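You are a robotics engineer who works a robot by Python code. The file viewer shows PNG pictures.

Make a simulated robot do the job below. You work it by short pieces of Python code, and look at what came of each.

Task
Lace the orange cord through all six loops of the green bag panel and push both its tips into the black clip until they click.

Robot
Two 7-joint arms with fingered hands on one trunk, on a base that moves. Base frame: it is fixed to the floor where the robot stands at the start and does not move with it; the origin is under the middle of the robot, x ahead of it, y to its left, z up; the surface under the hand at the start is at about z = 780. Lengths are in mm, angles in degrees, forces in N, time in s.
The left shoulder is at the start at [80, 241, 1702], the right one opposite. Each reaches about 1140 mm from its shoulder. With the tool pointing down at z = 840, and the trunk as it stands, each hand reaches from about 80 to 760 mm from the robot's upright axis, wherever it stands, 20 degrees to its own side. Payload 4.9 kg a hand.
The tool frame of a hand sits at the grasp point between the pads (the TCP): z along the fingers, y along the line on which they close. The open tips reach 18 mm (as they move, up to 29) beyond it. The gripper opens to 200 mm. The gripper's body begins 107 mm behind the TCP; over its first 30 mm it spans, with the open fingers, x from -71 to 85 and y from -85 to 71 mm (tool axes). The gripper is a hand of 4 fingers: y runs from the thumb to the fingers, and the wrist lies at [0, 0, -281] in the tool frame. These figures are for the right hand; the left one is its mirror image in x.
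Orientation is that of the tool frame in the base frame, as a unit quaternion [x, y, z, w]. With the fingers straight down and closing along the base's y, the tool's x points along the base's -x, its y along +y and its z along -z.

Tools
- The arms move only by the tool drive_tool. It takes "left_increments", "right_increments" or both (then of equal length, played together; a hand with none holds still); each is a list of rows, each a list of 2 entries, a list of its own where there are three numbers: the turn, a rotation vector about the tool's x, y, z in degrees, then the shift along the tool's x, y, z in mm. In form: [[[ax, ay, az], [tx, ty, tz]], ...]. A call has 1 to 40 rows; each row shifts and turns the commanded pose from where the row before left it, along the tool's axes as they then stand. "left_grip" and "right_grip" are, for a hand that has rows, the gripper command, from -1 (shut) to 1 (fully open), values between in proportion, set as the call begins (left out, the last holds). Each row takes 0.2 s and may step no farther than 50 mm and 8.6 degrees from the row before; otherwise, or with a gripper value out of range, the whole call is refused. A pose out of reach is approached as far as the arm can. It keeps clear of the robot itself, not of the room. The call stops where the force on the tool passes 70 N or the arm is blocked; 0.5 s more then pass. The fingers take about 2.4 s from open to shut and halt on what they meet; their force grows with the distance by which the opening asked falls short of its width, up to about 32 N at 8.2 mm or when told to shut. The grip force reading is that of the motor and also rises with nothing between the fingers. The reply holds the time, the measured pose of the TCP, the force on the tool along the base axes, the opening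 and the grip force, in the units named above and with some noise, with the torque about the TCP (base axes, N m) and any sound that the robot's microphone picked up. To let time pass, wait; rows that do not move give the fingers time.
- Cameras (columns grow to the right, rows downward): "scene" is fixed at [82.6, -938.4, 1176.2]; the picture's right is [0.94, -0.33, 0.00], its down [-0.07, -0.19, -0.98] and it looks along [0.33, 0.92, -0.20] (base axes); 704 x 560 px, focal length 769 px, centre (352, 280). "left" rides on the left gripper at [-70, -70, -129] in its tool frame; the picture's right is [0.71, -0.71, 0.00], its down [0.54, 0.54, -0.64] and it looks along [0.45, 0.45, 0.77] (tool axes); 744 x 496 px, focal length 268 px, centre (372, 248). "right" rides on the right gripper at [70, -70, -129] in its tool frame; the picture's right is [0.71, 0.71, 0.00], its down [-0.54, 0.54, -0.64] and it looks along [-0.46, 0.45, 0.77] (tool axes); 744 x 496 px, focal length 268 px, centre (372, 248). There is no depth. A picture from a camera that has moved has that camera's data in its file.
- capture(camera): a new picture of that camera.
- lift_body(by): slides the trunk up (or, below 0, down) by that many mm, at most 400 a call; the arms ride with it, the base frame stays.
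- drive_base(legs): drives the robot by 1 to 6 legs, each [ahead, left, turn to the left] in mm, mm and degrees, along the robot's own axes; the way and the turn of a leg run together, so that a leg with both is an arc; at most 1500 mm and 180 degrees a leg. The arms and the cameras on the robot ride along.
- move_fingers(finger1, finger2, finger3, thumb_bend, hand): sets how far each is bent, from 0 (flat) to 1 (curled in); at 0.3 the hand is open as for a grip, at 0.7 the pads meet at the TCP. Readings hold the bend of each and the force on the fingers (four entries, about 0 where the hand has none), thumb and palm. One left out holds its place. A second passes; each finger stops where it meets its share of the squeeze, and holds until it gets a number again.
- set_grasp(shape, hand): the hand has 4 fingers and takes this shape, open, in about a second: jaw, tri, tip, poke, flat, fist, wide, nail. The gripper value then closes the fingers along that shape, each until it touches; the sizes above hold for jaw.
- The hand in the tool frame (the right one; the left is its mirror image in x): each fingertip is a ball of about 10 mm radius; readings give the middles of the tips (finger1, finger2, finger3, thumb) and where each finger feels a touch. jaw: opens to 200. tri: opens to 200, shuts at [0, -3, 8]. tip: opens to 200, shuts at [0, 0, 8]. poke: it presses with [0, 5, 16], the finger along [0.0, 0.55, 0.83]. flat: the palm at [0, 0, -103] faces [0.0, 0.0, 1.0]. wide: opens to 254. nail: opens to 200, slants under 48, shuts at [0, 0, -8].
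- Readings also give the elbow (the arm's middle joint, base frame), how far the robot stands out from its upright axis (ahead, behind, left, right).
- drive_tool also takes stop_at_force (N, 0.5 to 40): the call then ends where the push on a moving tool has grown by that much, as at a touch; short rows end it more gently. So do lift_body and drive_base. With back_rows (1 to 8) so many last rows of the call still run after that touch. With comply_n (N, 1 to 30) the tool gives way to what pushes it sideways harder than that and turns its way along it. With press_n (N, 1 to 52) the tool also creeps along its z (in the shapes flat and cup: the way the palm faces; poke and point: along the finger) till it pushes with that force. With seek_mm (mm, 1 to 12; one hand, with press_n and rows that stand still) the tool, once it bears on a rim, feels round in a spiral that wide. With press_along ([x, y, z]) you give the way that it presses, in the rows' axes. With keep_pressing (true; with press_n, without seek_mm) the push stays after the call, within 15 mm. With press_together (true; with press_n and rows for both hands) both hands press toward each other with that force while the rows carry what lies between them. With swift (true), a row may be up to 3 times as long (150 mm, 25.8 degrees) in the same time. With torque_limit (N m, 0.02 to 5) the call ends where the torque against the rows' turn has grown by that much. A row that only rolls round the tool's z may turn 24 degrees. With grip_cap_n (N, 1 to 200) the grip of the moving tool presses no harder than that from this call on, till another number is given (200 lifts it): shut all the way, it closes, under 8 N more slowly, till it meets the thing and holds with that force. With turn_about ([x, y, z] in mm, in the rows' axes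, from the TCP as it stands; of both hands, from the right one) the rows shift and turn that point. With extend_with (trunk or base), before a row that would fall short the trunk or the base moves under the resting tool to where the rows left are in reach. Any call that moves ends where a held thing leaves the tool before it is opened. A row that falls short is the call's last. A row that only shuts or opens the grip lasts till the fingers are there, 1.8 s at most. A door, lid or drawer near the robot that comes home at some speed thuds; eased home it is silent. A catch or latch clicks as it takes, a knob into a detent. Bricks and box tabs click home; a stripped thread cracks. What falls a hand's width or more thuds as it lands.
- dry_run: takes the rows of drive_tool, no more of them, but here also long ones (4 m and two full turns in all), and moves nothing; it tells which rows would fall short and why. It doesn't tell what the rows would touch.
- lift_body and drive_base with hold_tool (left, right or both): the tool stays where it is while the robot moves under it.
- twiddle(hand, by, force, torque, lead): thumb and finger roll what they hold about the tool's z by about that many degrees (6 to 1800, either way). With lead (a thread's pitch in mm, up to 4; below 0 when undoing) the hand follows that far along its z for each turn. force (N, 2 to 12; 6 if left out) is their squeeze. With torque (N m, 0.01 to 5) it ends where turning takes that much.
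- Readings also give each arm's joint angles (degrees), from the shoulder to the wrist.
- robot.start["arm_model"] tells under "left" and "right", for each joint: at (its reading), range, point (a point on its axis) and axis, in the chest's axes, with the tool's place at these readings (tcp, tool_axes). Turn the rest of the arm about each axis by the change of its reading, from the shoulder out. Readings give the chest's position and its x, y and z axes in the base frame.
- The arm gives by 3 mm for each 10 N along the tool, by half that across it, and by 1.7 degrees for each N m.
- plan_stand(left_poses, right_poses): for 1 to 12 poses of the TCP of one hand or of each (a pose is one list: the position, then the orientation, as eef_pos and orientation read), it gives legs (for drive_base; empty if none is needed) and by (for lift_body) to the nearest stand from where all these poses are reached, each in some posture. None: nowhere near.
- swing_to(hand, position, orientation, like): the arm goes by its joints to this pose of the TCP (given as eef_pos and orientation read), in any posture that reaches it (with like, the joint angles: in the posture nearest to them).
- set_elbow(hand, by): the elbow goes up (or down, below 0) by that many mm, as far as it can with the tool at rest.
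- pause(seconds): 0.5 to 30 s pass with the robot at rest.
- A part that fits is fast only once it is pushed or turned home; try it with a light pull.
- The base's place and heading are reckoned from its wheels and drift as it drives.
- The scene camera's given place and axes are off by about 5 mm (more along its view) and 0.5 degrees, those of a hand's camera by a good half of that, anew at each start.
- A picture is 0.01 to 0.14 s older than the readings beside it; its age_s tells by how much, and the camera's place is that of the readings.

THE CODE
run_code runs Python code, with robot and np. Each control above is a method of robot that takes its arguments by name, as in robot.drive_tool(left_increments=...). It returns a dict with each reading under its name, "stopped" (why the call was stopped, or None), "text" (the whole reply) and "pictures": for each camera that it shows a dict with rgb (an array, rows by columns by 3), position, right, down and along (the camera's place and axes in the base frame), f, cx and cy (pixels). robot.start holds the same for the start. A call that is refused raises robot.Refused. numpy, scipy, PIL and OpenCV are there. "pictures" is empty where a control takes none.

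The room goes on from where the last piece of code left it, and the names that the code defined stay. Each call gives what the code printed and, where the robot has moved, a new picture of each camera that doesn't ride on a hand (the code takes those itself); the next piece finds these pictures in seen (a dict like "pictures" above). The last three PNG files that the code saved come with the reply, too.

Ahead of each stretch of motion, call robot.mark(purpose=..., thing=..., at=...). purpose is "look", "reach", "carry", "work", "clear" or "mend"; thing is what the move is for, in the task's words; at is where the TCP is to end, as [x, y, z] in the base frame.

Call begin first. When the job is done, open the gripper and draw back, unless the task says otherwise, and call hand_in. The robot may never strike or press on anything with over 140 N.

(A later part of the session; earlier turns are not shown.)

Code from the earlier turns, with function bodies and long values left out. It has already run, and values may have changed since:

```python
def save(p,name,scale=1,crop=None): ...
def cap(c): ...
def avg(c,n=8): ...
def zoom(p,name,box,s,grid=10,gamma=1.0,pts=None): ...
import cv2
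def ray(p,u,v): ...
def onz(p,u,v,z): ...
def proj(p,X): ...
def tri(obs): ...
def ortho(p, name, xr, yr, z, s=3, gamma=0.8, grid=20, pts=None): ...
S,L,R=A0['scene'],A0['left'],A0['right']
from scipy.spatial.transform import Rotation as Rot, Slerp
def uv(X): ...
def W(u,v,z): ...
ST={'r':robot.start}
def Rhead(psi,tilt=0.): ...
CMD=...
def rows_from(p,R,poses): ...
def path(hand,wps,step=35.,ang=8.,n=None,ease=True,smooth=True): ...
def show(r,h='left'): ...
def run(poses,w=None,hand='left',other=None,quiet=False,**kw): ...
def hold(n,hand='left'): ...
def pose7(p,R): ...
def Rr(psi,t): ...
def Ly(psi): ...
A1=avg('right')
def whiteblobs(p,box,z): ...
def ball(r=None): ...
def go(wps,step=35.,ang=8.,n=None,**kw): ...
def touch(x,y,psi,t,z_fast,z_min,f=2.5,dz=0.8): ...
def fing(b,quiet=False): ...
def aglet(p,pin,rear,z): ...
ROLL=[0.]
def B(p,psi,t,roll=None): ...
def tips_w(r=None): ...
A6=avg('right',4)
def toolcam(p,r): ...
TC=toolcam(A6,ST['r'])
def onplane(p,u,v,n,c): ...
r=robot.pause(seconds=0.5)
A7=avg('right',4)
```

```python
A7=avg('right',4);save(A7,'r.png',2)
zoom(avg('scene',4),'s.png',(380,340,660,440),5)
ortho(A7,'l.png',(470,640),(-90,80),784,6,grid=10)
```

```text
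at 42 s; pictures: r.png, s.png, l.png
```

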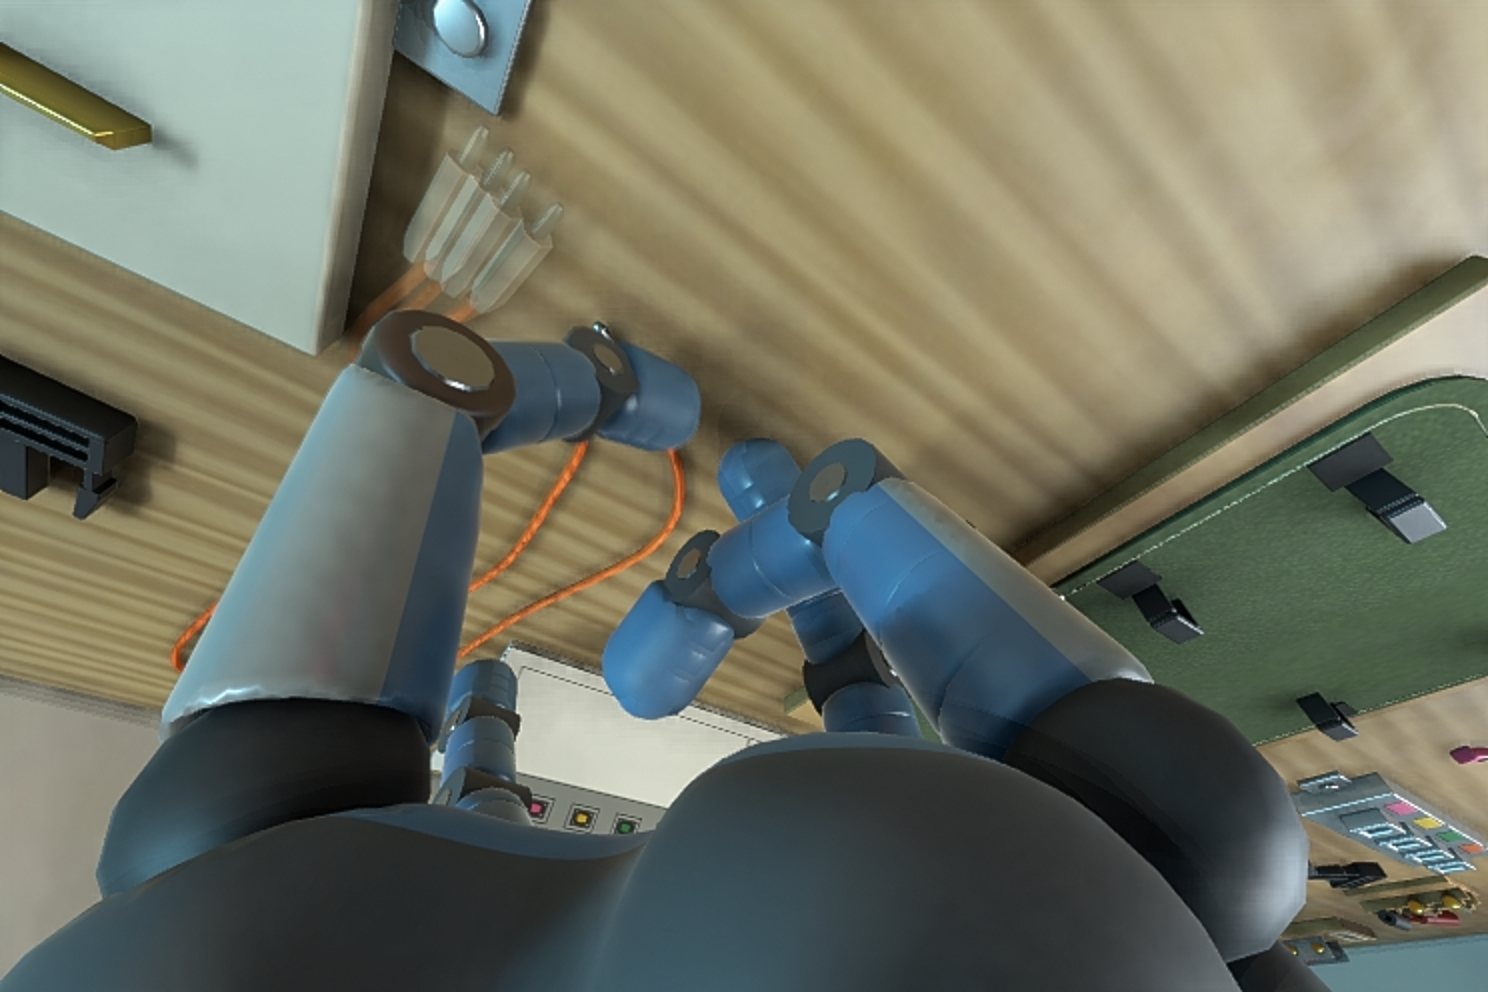

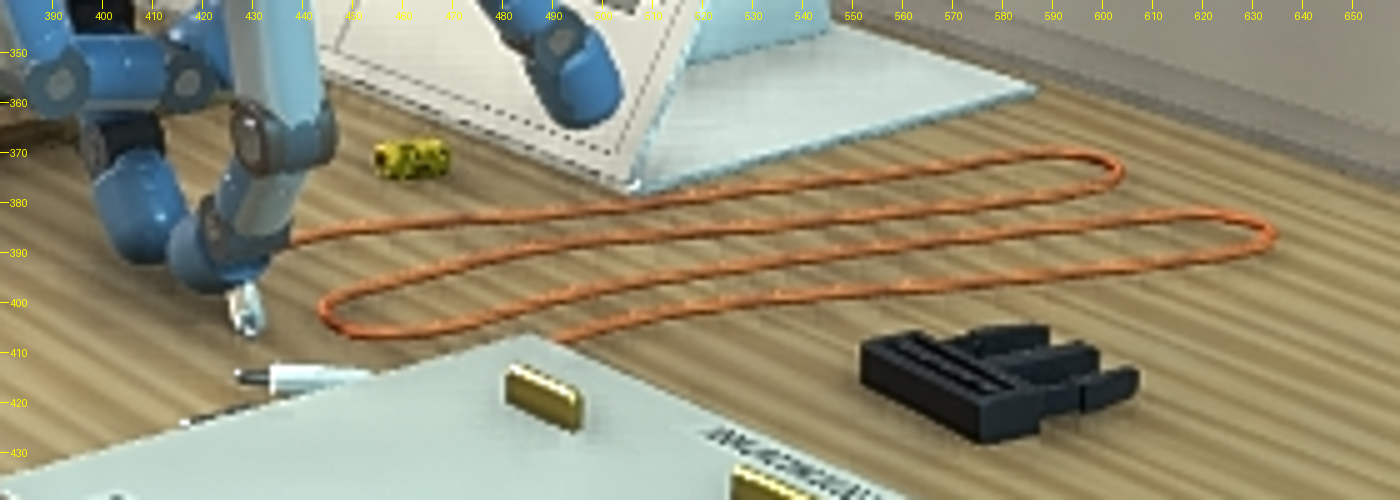

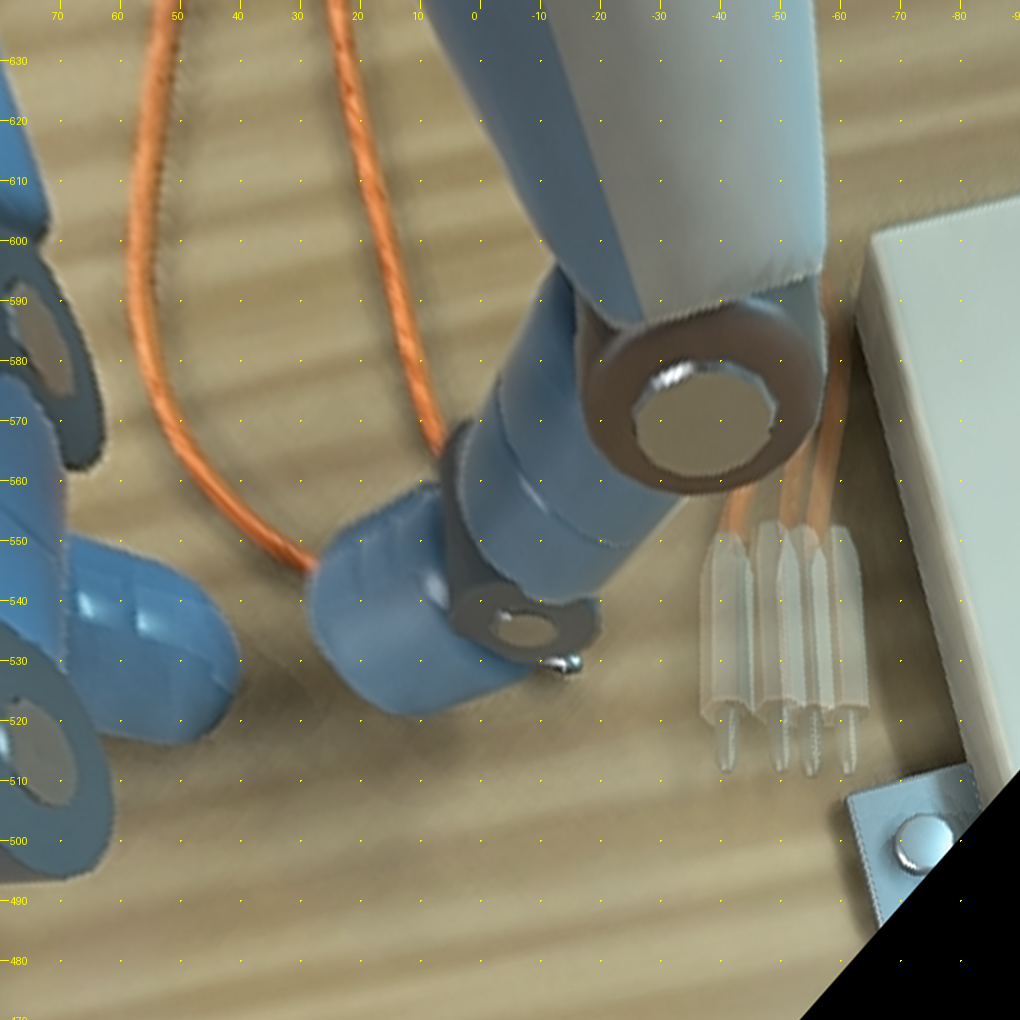

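```python
import time
prev=None
for i in range(8):
    rr=robot.capture(camera='right');p=rr['pictures']['right'];g=cv2.GaussianBlur(p['rgb'].astype(np.float32),(0,0),1.5)
    if prev is not None: print(rr.get('time_s'),np.abs(g-prev).max())
    prev=g
A7=avg('right',4);save(A7,'r.png',2)
zoom(avg('scene',4),'s.png',(380,340,660,440),5)
print(rr.keys())
```

```text
None 28.045975
None 12.252747
None 14.801468
None 27.944763
None 27.79892
None 6.5068207
None 13.656235
dict_keys(['stopped', 'text', 'taken', 'pictures'])
at 42 s; pictures: r.png, s.png
```

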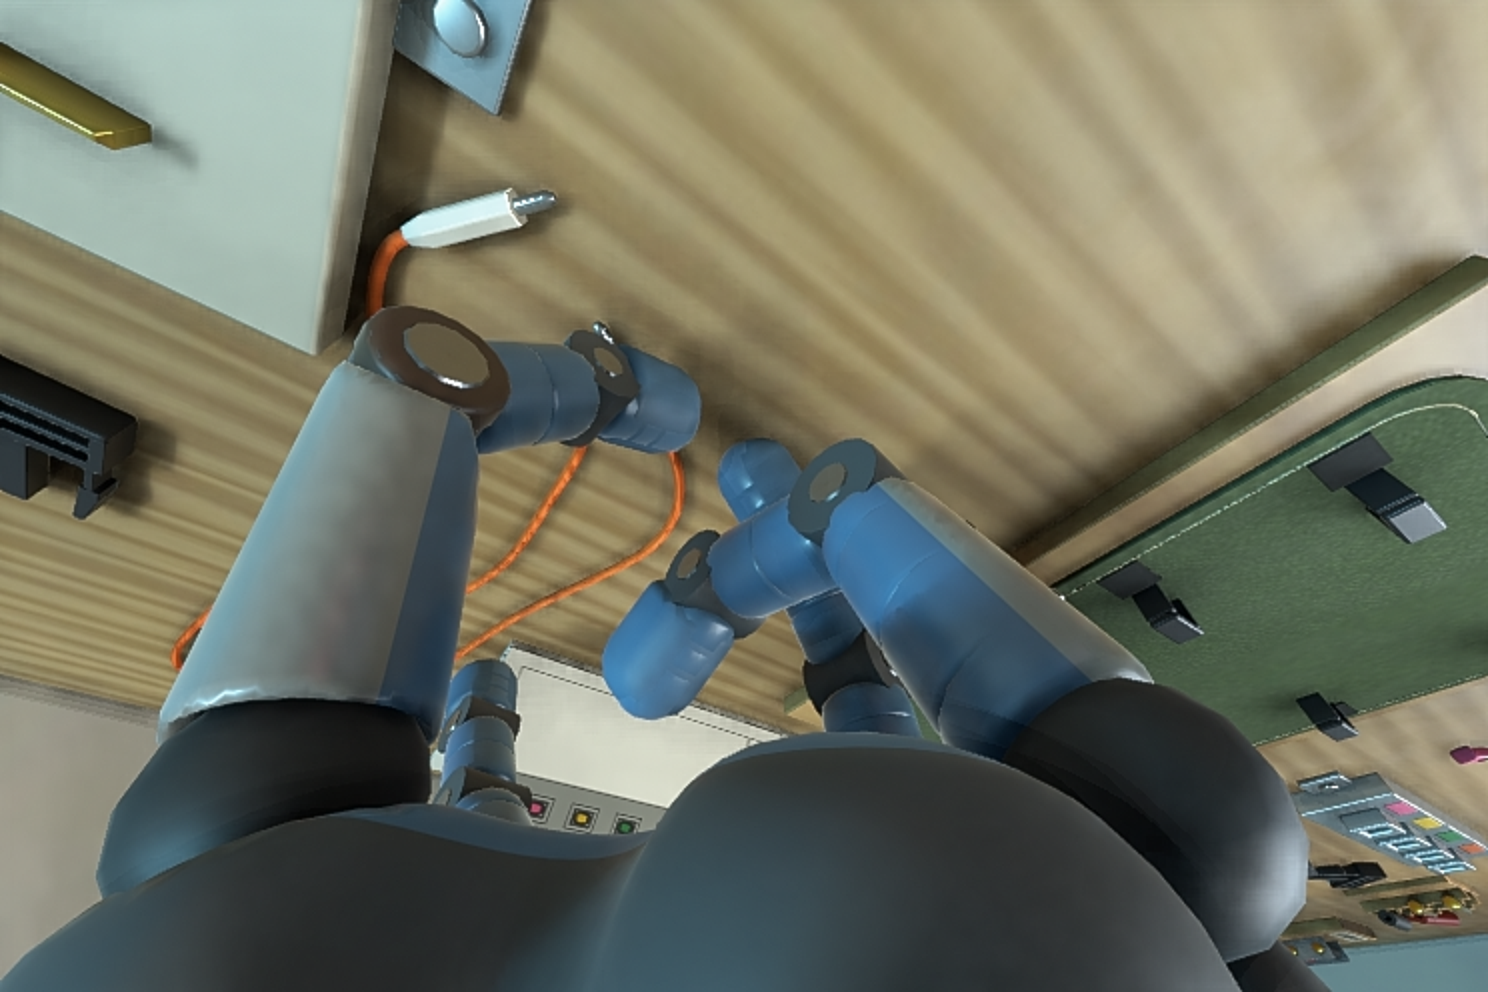

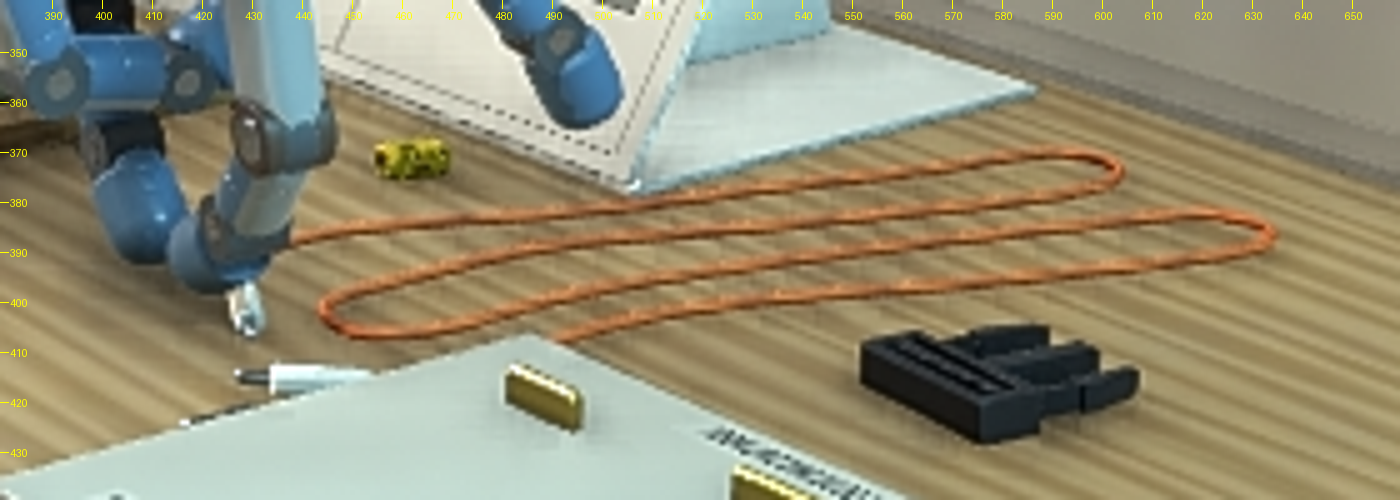

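```python
def disc(p,guess,rad=9):
    a=p['rgb'].astype(np.float32).mean(2)
    return a
def thumbshift(p,q,box):
    a=cv2.GaussianBlur(p['rgb'].astype(np.float32).mean(2),(0,0),1);b=cv2.GaussianBlur(q['rgb'].astype(np.float32).mean(2),(0,0),1)
    t=a[box[1]:box[3],box[0]:box[2]];s=b[box[1]-12:box[3]+12,box[0]-12:box[2]+12]
    m=cv2.matchTemplate(cv2.resize(s,None,fx=4,fy=4,interpolation=cv2.INTER_CUBIC),cv2.resize(t,None,fx=4,fy=4,interpolation=cv2.INTER_CUBIC),cv2.TM_CCOEFF_NORMED)
    return np.array(cv2.minMaxLoc(m)[3])/4-12
for i in range(2):
    r=robot.pause(seconds=2);ST['r']=r;p=cap('right')
    print(r['time_s'],r['right_bend'],r['right_fingertips'],r['right_width'],r['right_finger forces'],thumbshift(A7,p,(200,155,250,200)),thumbshift(A7,p,(295,175,318,200)))
```

```text
43.7 [1.0, 0.71, 0.03, 0.61] [[-25.1, 0.2, -56.5], [-0.1, 8.2, 6.8], [-139.8, -0.3, -10.4], [-0.8, -26.8, 0.6]] 53.3 [0.0, 0.0, 0.0, 0.0, 0.0, 0.1] [1.5 0.8] [ 0.  -1.8]
45.7 [1.0, 0.71, 0.03, 0.6] [[-25.1, 0.2, -56.5], [-0.1, 8.2, 6.8], [-139.8, -0.3, -10.4], [-0.2, -26.1, 0.2]] 52.9 [0.0, 0.0, 0.0, 0.0, 0.1, 0.0] [0. 0.] [0. 0.]
at 46 s; pictures: scene
```

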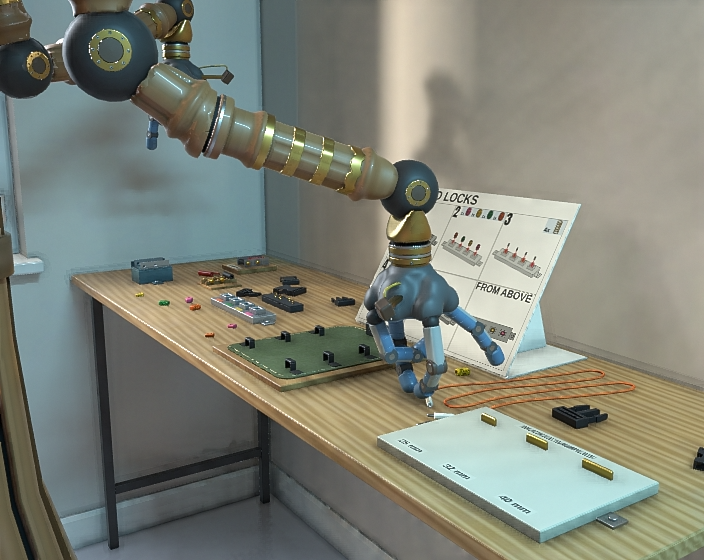

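```python
TL=dict(TC);TL['position']=np.array([-70,-70,-129.]);TL['right']=np.array([.7071,-.7071,0]);TL['down']=np.array([.5417,.5417,-.6428]);TL['along']=np.array([.4545,.4545,.766])
TC['down']=np.array([-.5417,.5417,-.6428])
def chain(cam,j2,j3,tip,xs):
    J2=onplane(cam,*j2,[1,0,0],xs)[1:];J3=onplane(cam,*j3,[1,0,0],xs)[1:];e=J3-J2;d=np.array(tip)-J3
    return f'J2 {J2} J3 {J3} L2 {np.linalg.norm(e):.1f} a2 {np.degrees(np.arctan2(*e)):.1f} L3 {np.linalg.norm(d):.1f} a3 {np.degrees(np.arctan2(*d)):.1f}'
for xs in [11,8]:
  print('xs',xs)
  for t,j2,j3 in [(0,(1175,305),(1128,182)),(.9,(1168,310),(1133,177)),(3,(1178,305),(1123,185)),(4,(1187,305),(1107,195)),(5.5,(1187,305),(1100,200))]:
    print('left',t,chain(TL,np.array(j2)/2,np.array(j3)/2,(-110,8),-xs))
  for nm,j2,j3,tip in [('0.30',(133,143),(163.5,77),(-110,8)),('0.64',(248,190),(316,188),(-23.4,6.9)),('0.72',(286,218),(346.5,216.5),(-1.5,2)),('0.70',(286,218),(345,213),(-3.8,3.1)),('0.60',(224.5,178.5),(303,177),(-26.1,.2))]:
    print('right',nm,chain(TC,j2,j3,tip,xs))
zoom(cap('right'),'l.png',(150,120,450,330),4,gamma=0.7)
zoom(A1,'r.png',(150,120,450,330),4,gamma=0.7)
zoom(avg('scene',4),'s.png',(360,280,520,420),7)
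```

```text
xs 11
left 0 J2 [-91.7 -58.2] J3 [-103.7  -24.3] L2 36.0 a2 -19.4 L3 32.9 a3 -11.0
left 0.9 J2 [-90.8 -58.3] J3 [-104.7  -24. ] L2 37.0 a2 -22.0 L3 32.4 a3 -9.4
left 3 J2 [-91.9 -58.6] J3 [-103.  -24.] L2 36.3 a2 -17.8 L3 32.8 a3 -12.3
left 4 J2 [-92.4 -59.6] J3 [-100.7  -23.3] L2 37.2 a2 -12.8 L3 32.7 a3 -16.5
left 5.5 J2 [-92.4 -59.6] J3 [-99.5 -23.2] L2 37.1 a2 -11.1 L3 32.9 a3 -18.5
right 0.30 J2 [-96.2 -60.2] J3 [-109.4  -23.7] L2 38.8 a2 -19.9 L3 31.7 a3 -1.1
right 0.64 J2 [-69.  -48.6] J3 [-47.2 -17.4] L2 38.1 a2 35.0 L3 34.0 a3 44.4
right 0.72 J2 [-54.1 -49.3] J3 [-28.3 -20.6] L2 38.6 a2 41.9 L3 35.1 a3 49.8
right 0.70 J2 [-54.1 -49.3] J3 [-29.4 -18.8] L2 39.2 a2 38.9 L3 33.7 a3 49.5
right 0.60 J2 [-76.2 -50.7] J3 [-54.5 -17. ] L2 40.1 a2 32.8 L3 33.2 a3 58.8
xs 8
left 0 J2 [-92.9 -54.6] J3 [-105.5  -19. ] L2 37.8 a2 -19.4 L3 27.3 a3 -9.6
left 0.9 J2 [-91.9 -54.7] J3 [-106.5  -18.7] L2 38.9 a2 -22.0 L3 26.9 a3 -7.5
left 3 J2 [-93. -55.] J3 [-104.7  -18.7] L2 38.1 a2 -17.8 L3 27.2 a3 -11.2
left 4 J2 [-93.6 -56. ] J3 [-102.3  -18. ] L2 39.1 a2 -12.8 L3 27.1 a3 -16.6
left 5.5 J2 [-93.6 -56. ] J3 [-101.1  -17.8] L2 38.9 a2 -11.1 L3 27.3 a3 -19.1
right 0.30 J2 [-97.5 -56.7] J3 [-111.4  -18.3] L2 40.8 a2 -19.9 L3 26.4 a3 3.0
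right 0.64 J2 [-69.  -44.5] J3 [-46.  -11.7] L2 40.0 a2 35.0 L3 29.3 a3 50.5
right 0.72 J2 [-53.3 -45.3] J3 [-26.2 -15.1] L2 40.5 a2 41.9 L3 30.0 a3 55.2
right 0.70 J2 [-53.3 -45.3] J3 [-27.4 -13.2] L2 41.2 a2 38.9 L3 28.7 a3 55.3
right 0.60 J2 [-76.5 -46.7] J3 [-53.7 -11.3] L2 42.2 a2 32.8 L3 29.9 a3 67.4
at 46 s; pictures: l.png, r.png, s.png
```

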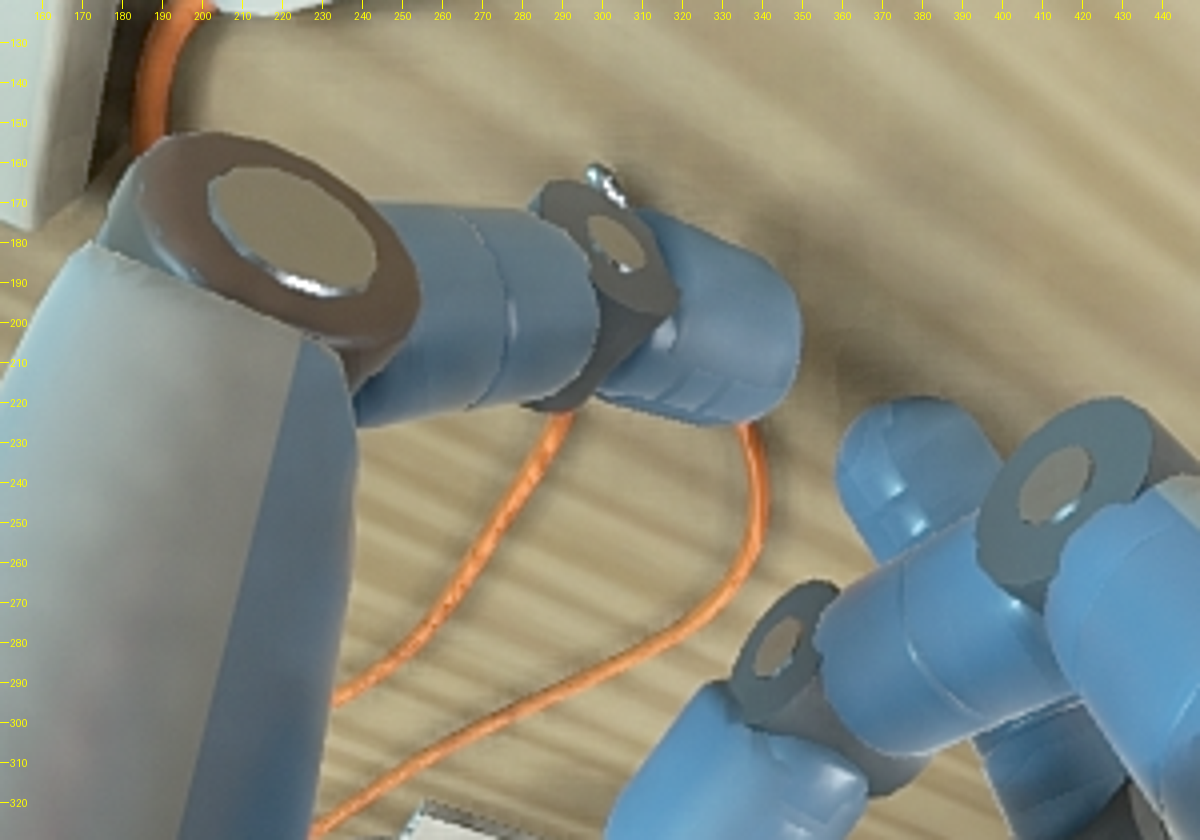

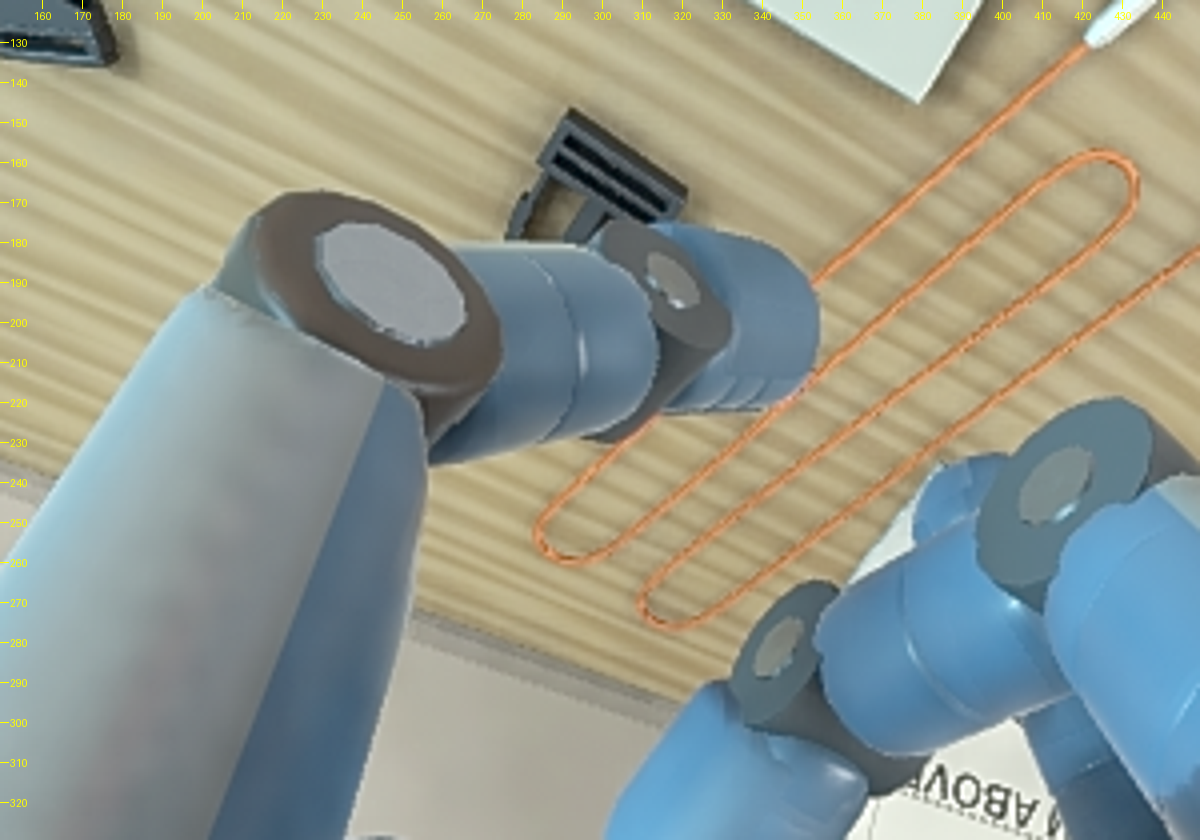

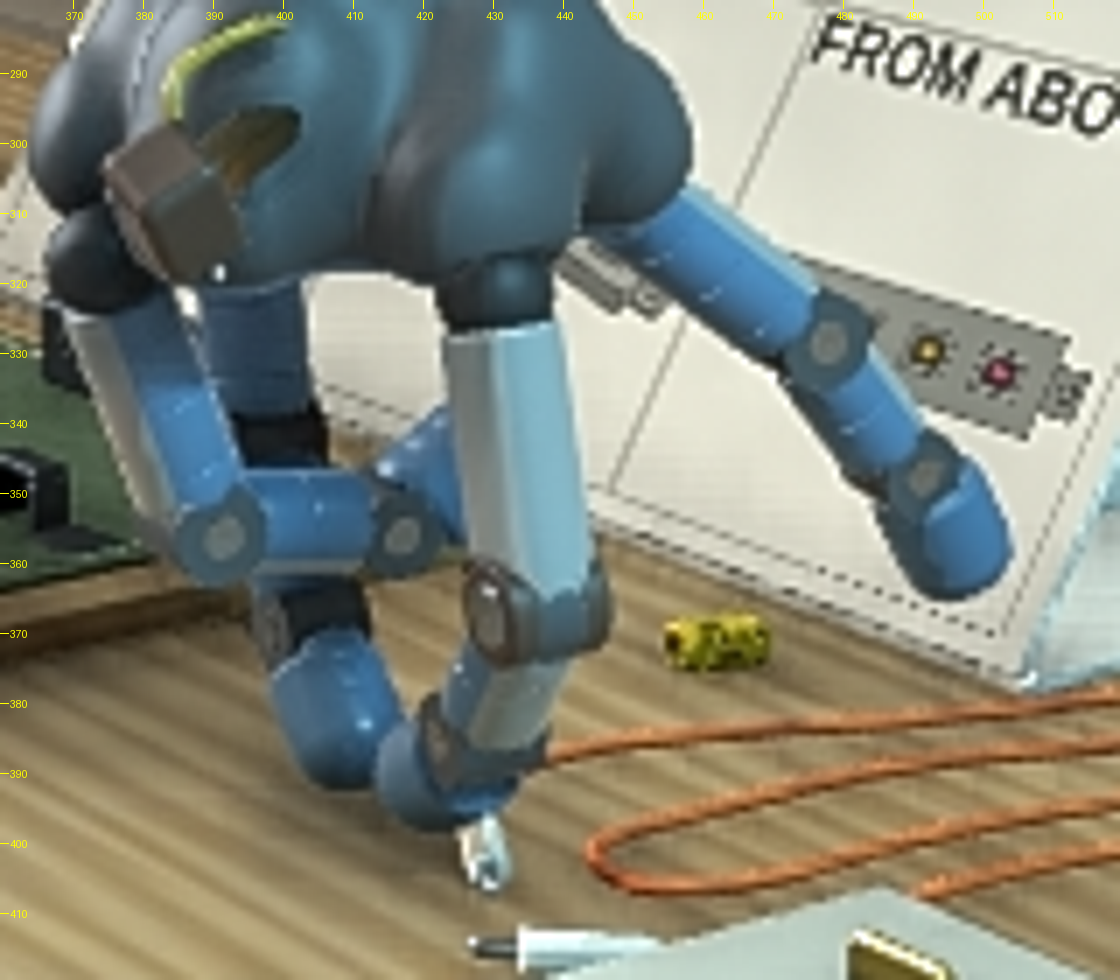

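```python
def go(wps,step=35.,ang=8.,n=None,quiet=False,**kw):
    ps=path('right',wps,step,ang,n); r=run(ps,hand='right',quiet=quiet,**kw)
    if quiet and r['stopped']: print('STOPPED',r['stopped'])
    print('  ball',ball(),'uv',uv(ball()),'bend',r['right_bend']); return r
robot.mark(purpose='mend',thing='first tip of the orange cord',at=[540,17,800])
r=go([B([524,37,812],188,3),B([540,18,818],243,2)],step=15)
r=robot.move_fingers(finger2=0.65,thumb_bend=0.68,hand='right');print(r['time_s'],r['right_bend'],r['right_fingertips'])
for i in range(2):
    r=robot.pause(seconds=1.5);ST['r']=r;print(r['time_s'],r['right_bend'],r['right_fingertips'])
A8=avg('right',4);save(A8,'r.png',2);ortho(A8,'l.png',(490,600),(-80,70),784,7,grid=10)
```

```text
t 48.4 stopped None pos [540.9, 17.7, 826.9] uv [  47.9 -272.6  826.9] head -116.7 z [   1.5    2.6 -100. ]
  F [0.6, 0.4, 0.1] T [0.01, 0.02, 0.0] w 51.9 gf 0.0 ff [0.0, 0.1, 0.0, 0.0, 0.0, 0.0]
  tips [[-25.1, 0.2, -56.5], [-0.1, 8.2, 6.8], [-139.8, -0.3, -10.4], [-0.4, -24.0, 0.1]] q [15.8, -3.3, 18.4, 78.4, 2.7, -74.5, -159.8]
  | right joints allow a turn about the tool's z of: [330.0, -10.0]
  ball [541.   17.9 818.9] uv [  48.1 -272.4  818.9] bend [1.0, 0.71, 0.03, 0.6]
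49.7 [1.0, 0.66, 0.03, 0.68] [[-25.1, 0.2, -56.5], [0.3, 16.8, 10.1], [-139.8, -0.3, -10.4], [0.2, -11.1, 4.7]]
51.2 [1.0, 0.65, 0.03, 0.69] [[-25.1, 0.2, -56.5], [0.2, 22.8, 9.1], [-139.8, -0.3, -10.4], [0.2, -11.1, 4.7]]
52.7 [1.0, 0.65, 0.03, 0.69] [[-25.1, 0.2, -56.5], [-0.3, 21.0, 7.8], [-139.8, -0.3, -10.4], [0.2, -11.1, 4.7]]
at 53 s; pictures: scene, r.png, l.png
```

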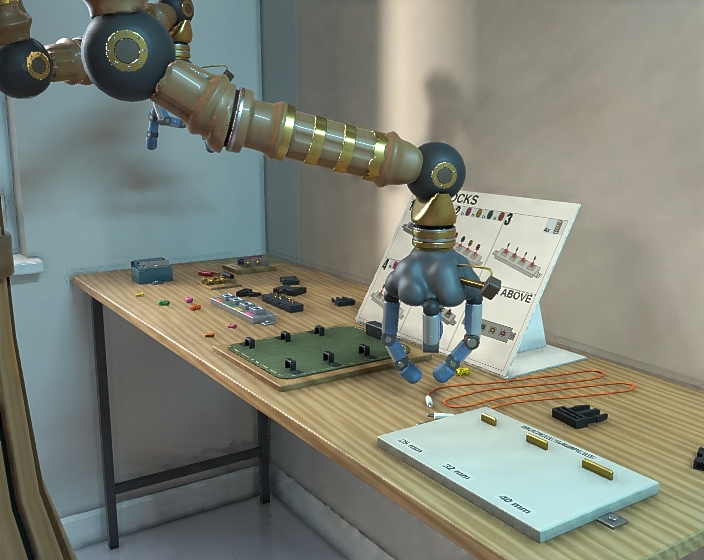

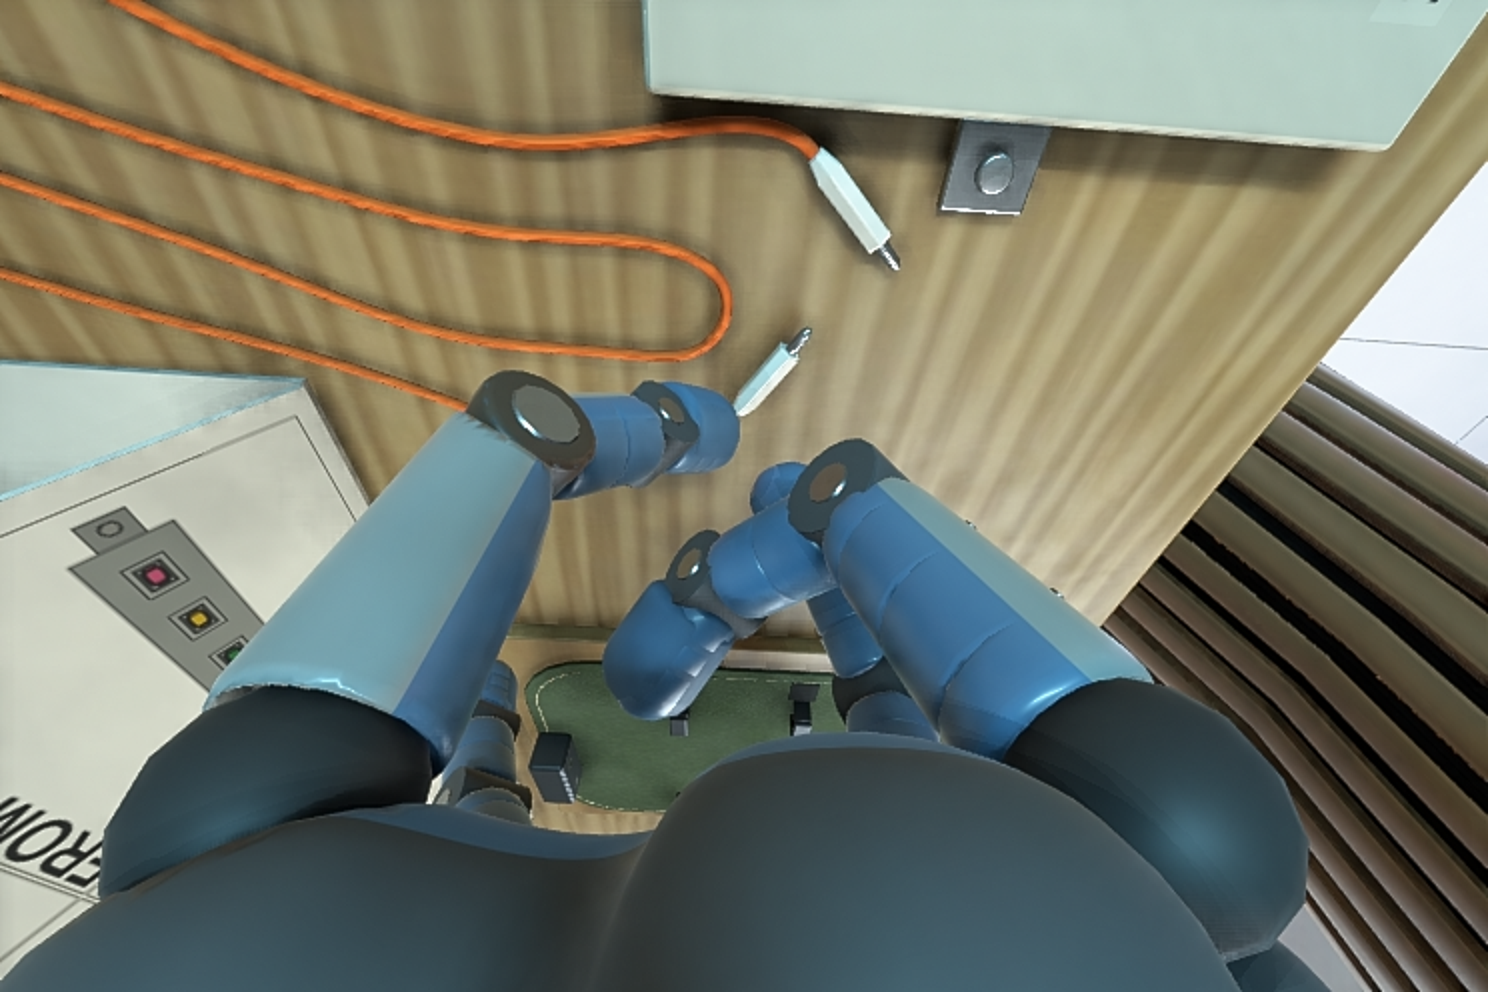

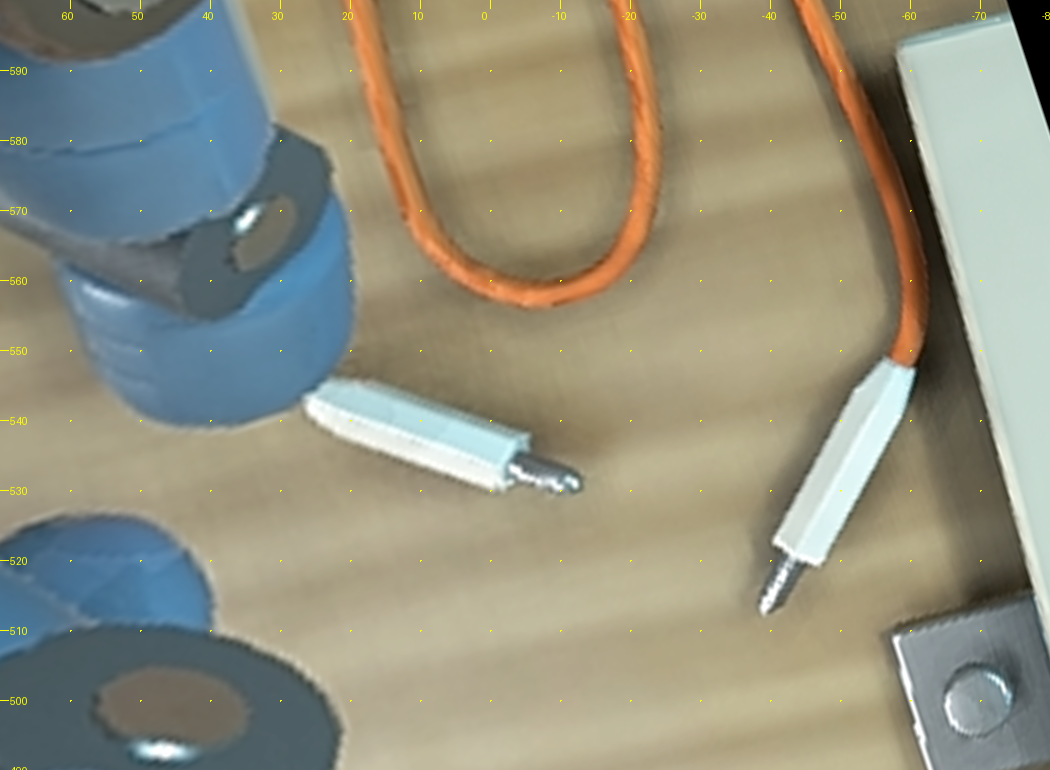

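```python
zoom(avg('scene',4),'r.png',(375,320,495,420),9)
GP=np.array([0,0.2,13.2]);ROLL[0]=-11.
def B(p,psi,t=0.,roll=None):
    R=Rr(psi,t)*Rot.from_euler('x',ROLL[0] if roll is None else roll,degrees=True); return (np.array(p,float)-R.apply(GP),R)
def ball(r=None):
    r=r or ST['r']; return np.array(r['right_eef_pos'])+Rot.from_quat(r['right_orientation']).apply(GP)
def gcmd(): return CMD['right'][0]+CMD['right'][1].apply(GP)
print(robot.dry_run(right_increments=rows_from(*CMD['right'],[B([542.6,18,790],249)]))['text'])
r=go([B([542.6,18,800],249),B([542.6,18,789],249)],step=10,ang=5)
A9=avg('right',4);zoom(A9,'l.png',(320,150,450,270),8)
zoom(avg('scene',4),'s.png',(390,360,470,420),12)
```

```text
every row is in reach
right fingertips at the last pose, as now bent (base frame): [[565.0, 38.0, 859.0], [524.0, 26.0, 800.0], [597.0, 147.0, 813.0], [555.0, 14.0, 797.0]]
t 53.9 stopped None pos [545.7, 16.4, 803.1] uv [  52.2 -275.   803.1] head -111.0 z [-18.4   6.4 -98.1]
  F [-0.6, 0.4, 0.5] T [-0.05, 0.01, -0.01] w 53.5 gf 0.0 ff [0.1, 0.0, 0.1, 0.0, 0.0, 0.0]
  tips [[-25.1, 0.2, -56.5], [-0.3, 21.0, 7.8], [-139.8, -0.3, -10.4], [0.2, -11.1, 4.7]] q [19.1, 7.4, 21.0, 62.5, -1.0, -80.4, -170.0]
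  | right joints allow a turn about the tool's z of: [350.0, 0.0]
  ball [543.1  17.3 790.2] uv [  49.9 -273.5  790.2] bend [1.0, 0.65, 0.03, 0.69]
at 54 s; pictures: scene, r.png, l.png, s.png
```

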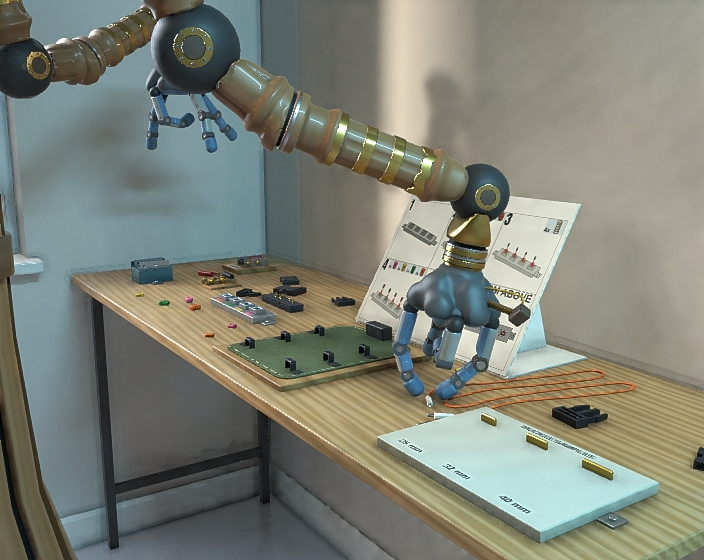

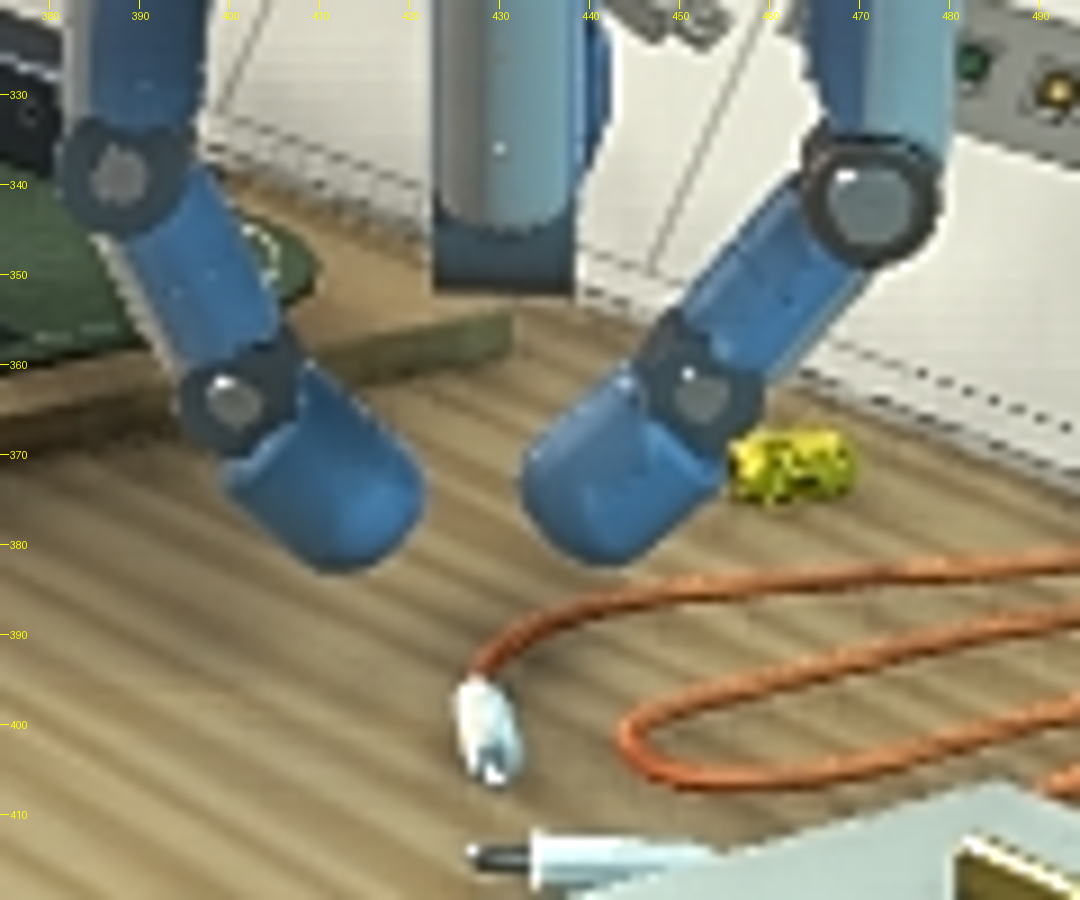

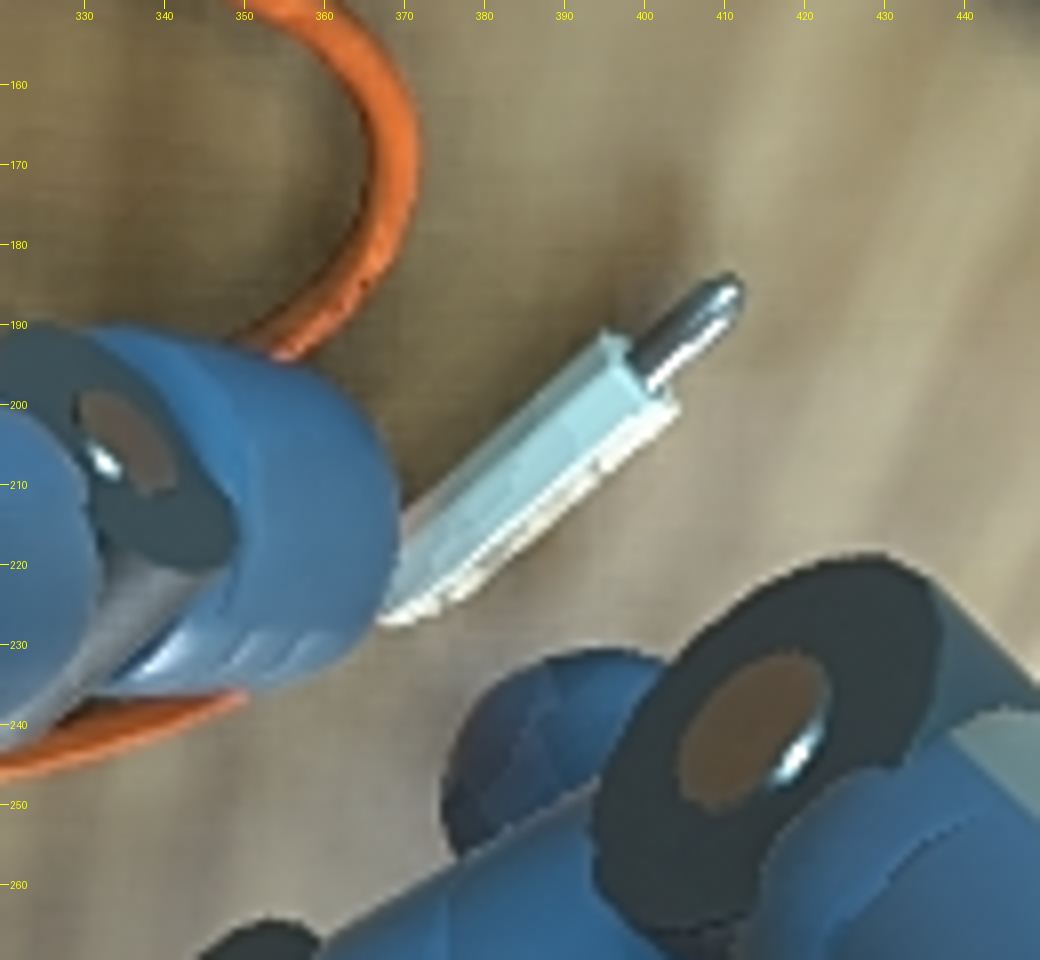

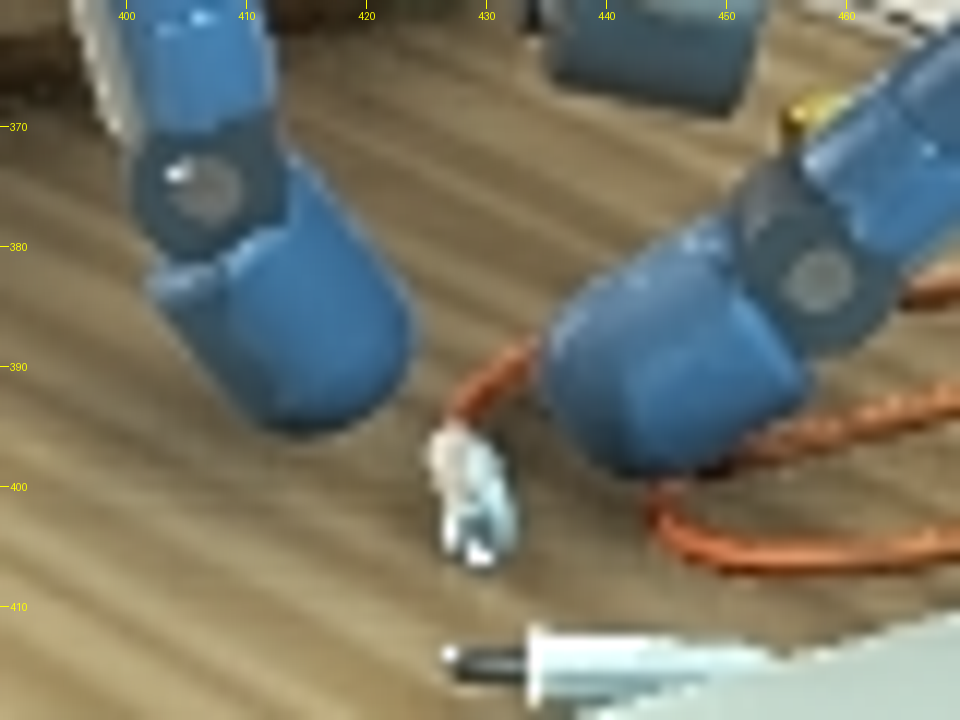

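```python
print(aglet(A9,(411,184),(364.5,226),784))
ROLL[0]=-6.;GP=np.array([0,0.7,13.4])
r=go([B([541.8,18.4,787.5],249)],n=3)
def down(dz=0.6,n=12,f=2.0):
    p,R=CMD['right'];ps=[(p+np.array([0,0,-dz*(i+1)]),R) for i in range(n)]
    r=run(ps,hand='right',stop_at_force=f);print('  ball',ball(),'uv',uv(ball()),'tips',tips_w()[[1,3]]);return r
r=down()
A9=avg('right',4);zoom(A9,'l.png',(320,150,450,270),8)
zoom(avg('scene',4),'s.png',(390,360,470,420),12)
```

```text
pin [531.5 -14.3 784. ] rear [544.9  25.3 784. ] len 41.8 head 251.3 uv [  31.  -301.3  784. ] [  53.7 -266.2  784. ]
(array([531.5, -14.3, 784. ]), array([544.9,  25.3, 784. ]))
t 55.0 stopped None pos [545.4, 17.9, 802.1] uv [  52.3 -273.5  802.1] head -110.9 z [ -9.8   3.7 -99.4]
  F [-0.3, -1.6, 0.4] T [0.0, -0.03, 0.01] w 53.5 gf 0.0 ff [0.0, 0.1, 0.0, 0.0, 0.1, 0.0]
  tips [[-25.1, 0.2, -56.5], [-0.3, 21.0, 7.8], [-139.8, -0.3, -10.4], [0.2, -11.1, 4.7]] q [17.3, 3.3, 19.9, 67.5, 0.2, -76.4, -167.9]
  | right joints allow a turn about the tool's z of: [340.0, 0.0]
  ball [543.4  18.6 788.8] uv [  50.6 -272.3  788.8] bend [1.0, 0.65, 0.03, 0.69]
t 57.4 stopped stopped in row 10 (right hand): the force on the tool changed by as much as was asked; the commanded pose now lies on the row's line, as far along as the tool got pos [544.2, 18.4, 797.4] uv [  51.3 -272.7  797.4] head -111.1 z [-10.2   3.6 -99.4]
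  F [-0.1, 0.7, 2.5] T [-0.02, 0.03, 0.03] w 52.5 gf 0.8 ff [0.1, 1.6, 0.0, 0.0, 0.2, 0.1]
  tips [[-25.1, 0.2, -56.5], [-0.3, 21.0, 7.8], [-139.8, -0.3, -10.4], [0.2, -10.3, 5.0]] q [17.5, 3.8, 20.0, 66.4, -0.1, -75.9, -168.0]
  | right_touch: [-, [-1.3, 19.4, 19.6], -, -]
  | right joints allow a turn about the tool's z of: [340.0, 0.0]
  | stopped in row 10 (right hand): the force on the tool changed by as much as was asked; the commanded pose now lies on the row's line, as far along as the tool got
  ball [542.2  19.1 784.2] uv [  49.5 -271.5  784.2] tips [[524.   26.5 791.9]
 [553.2  14.7 791.3]]
at 57 s; pictures: scene, l.png, s.png
```

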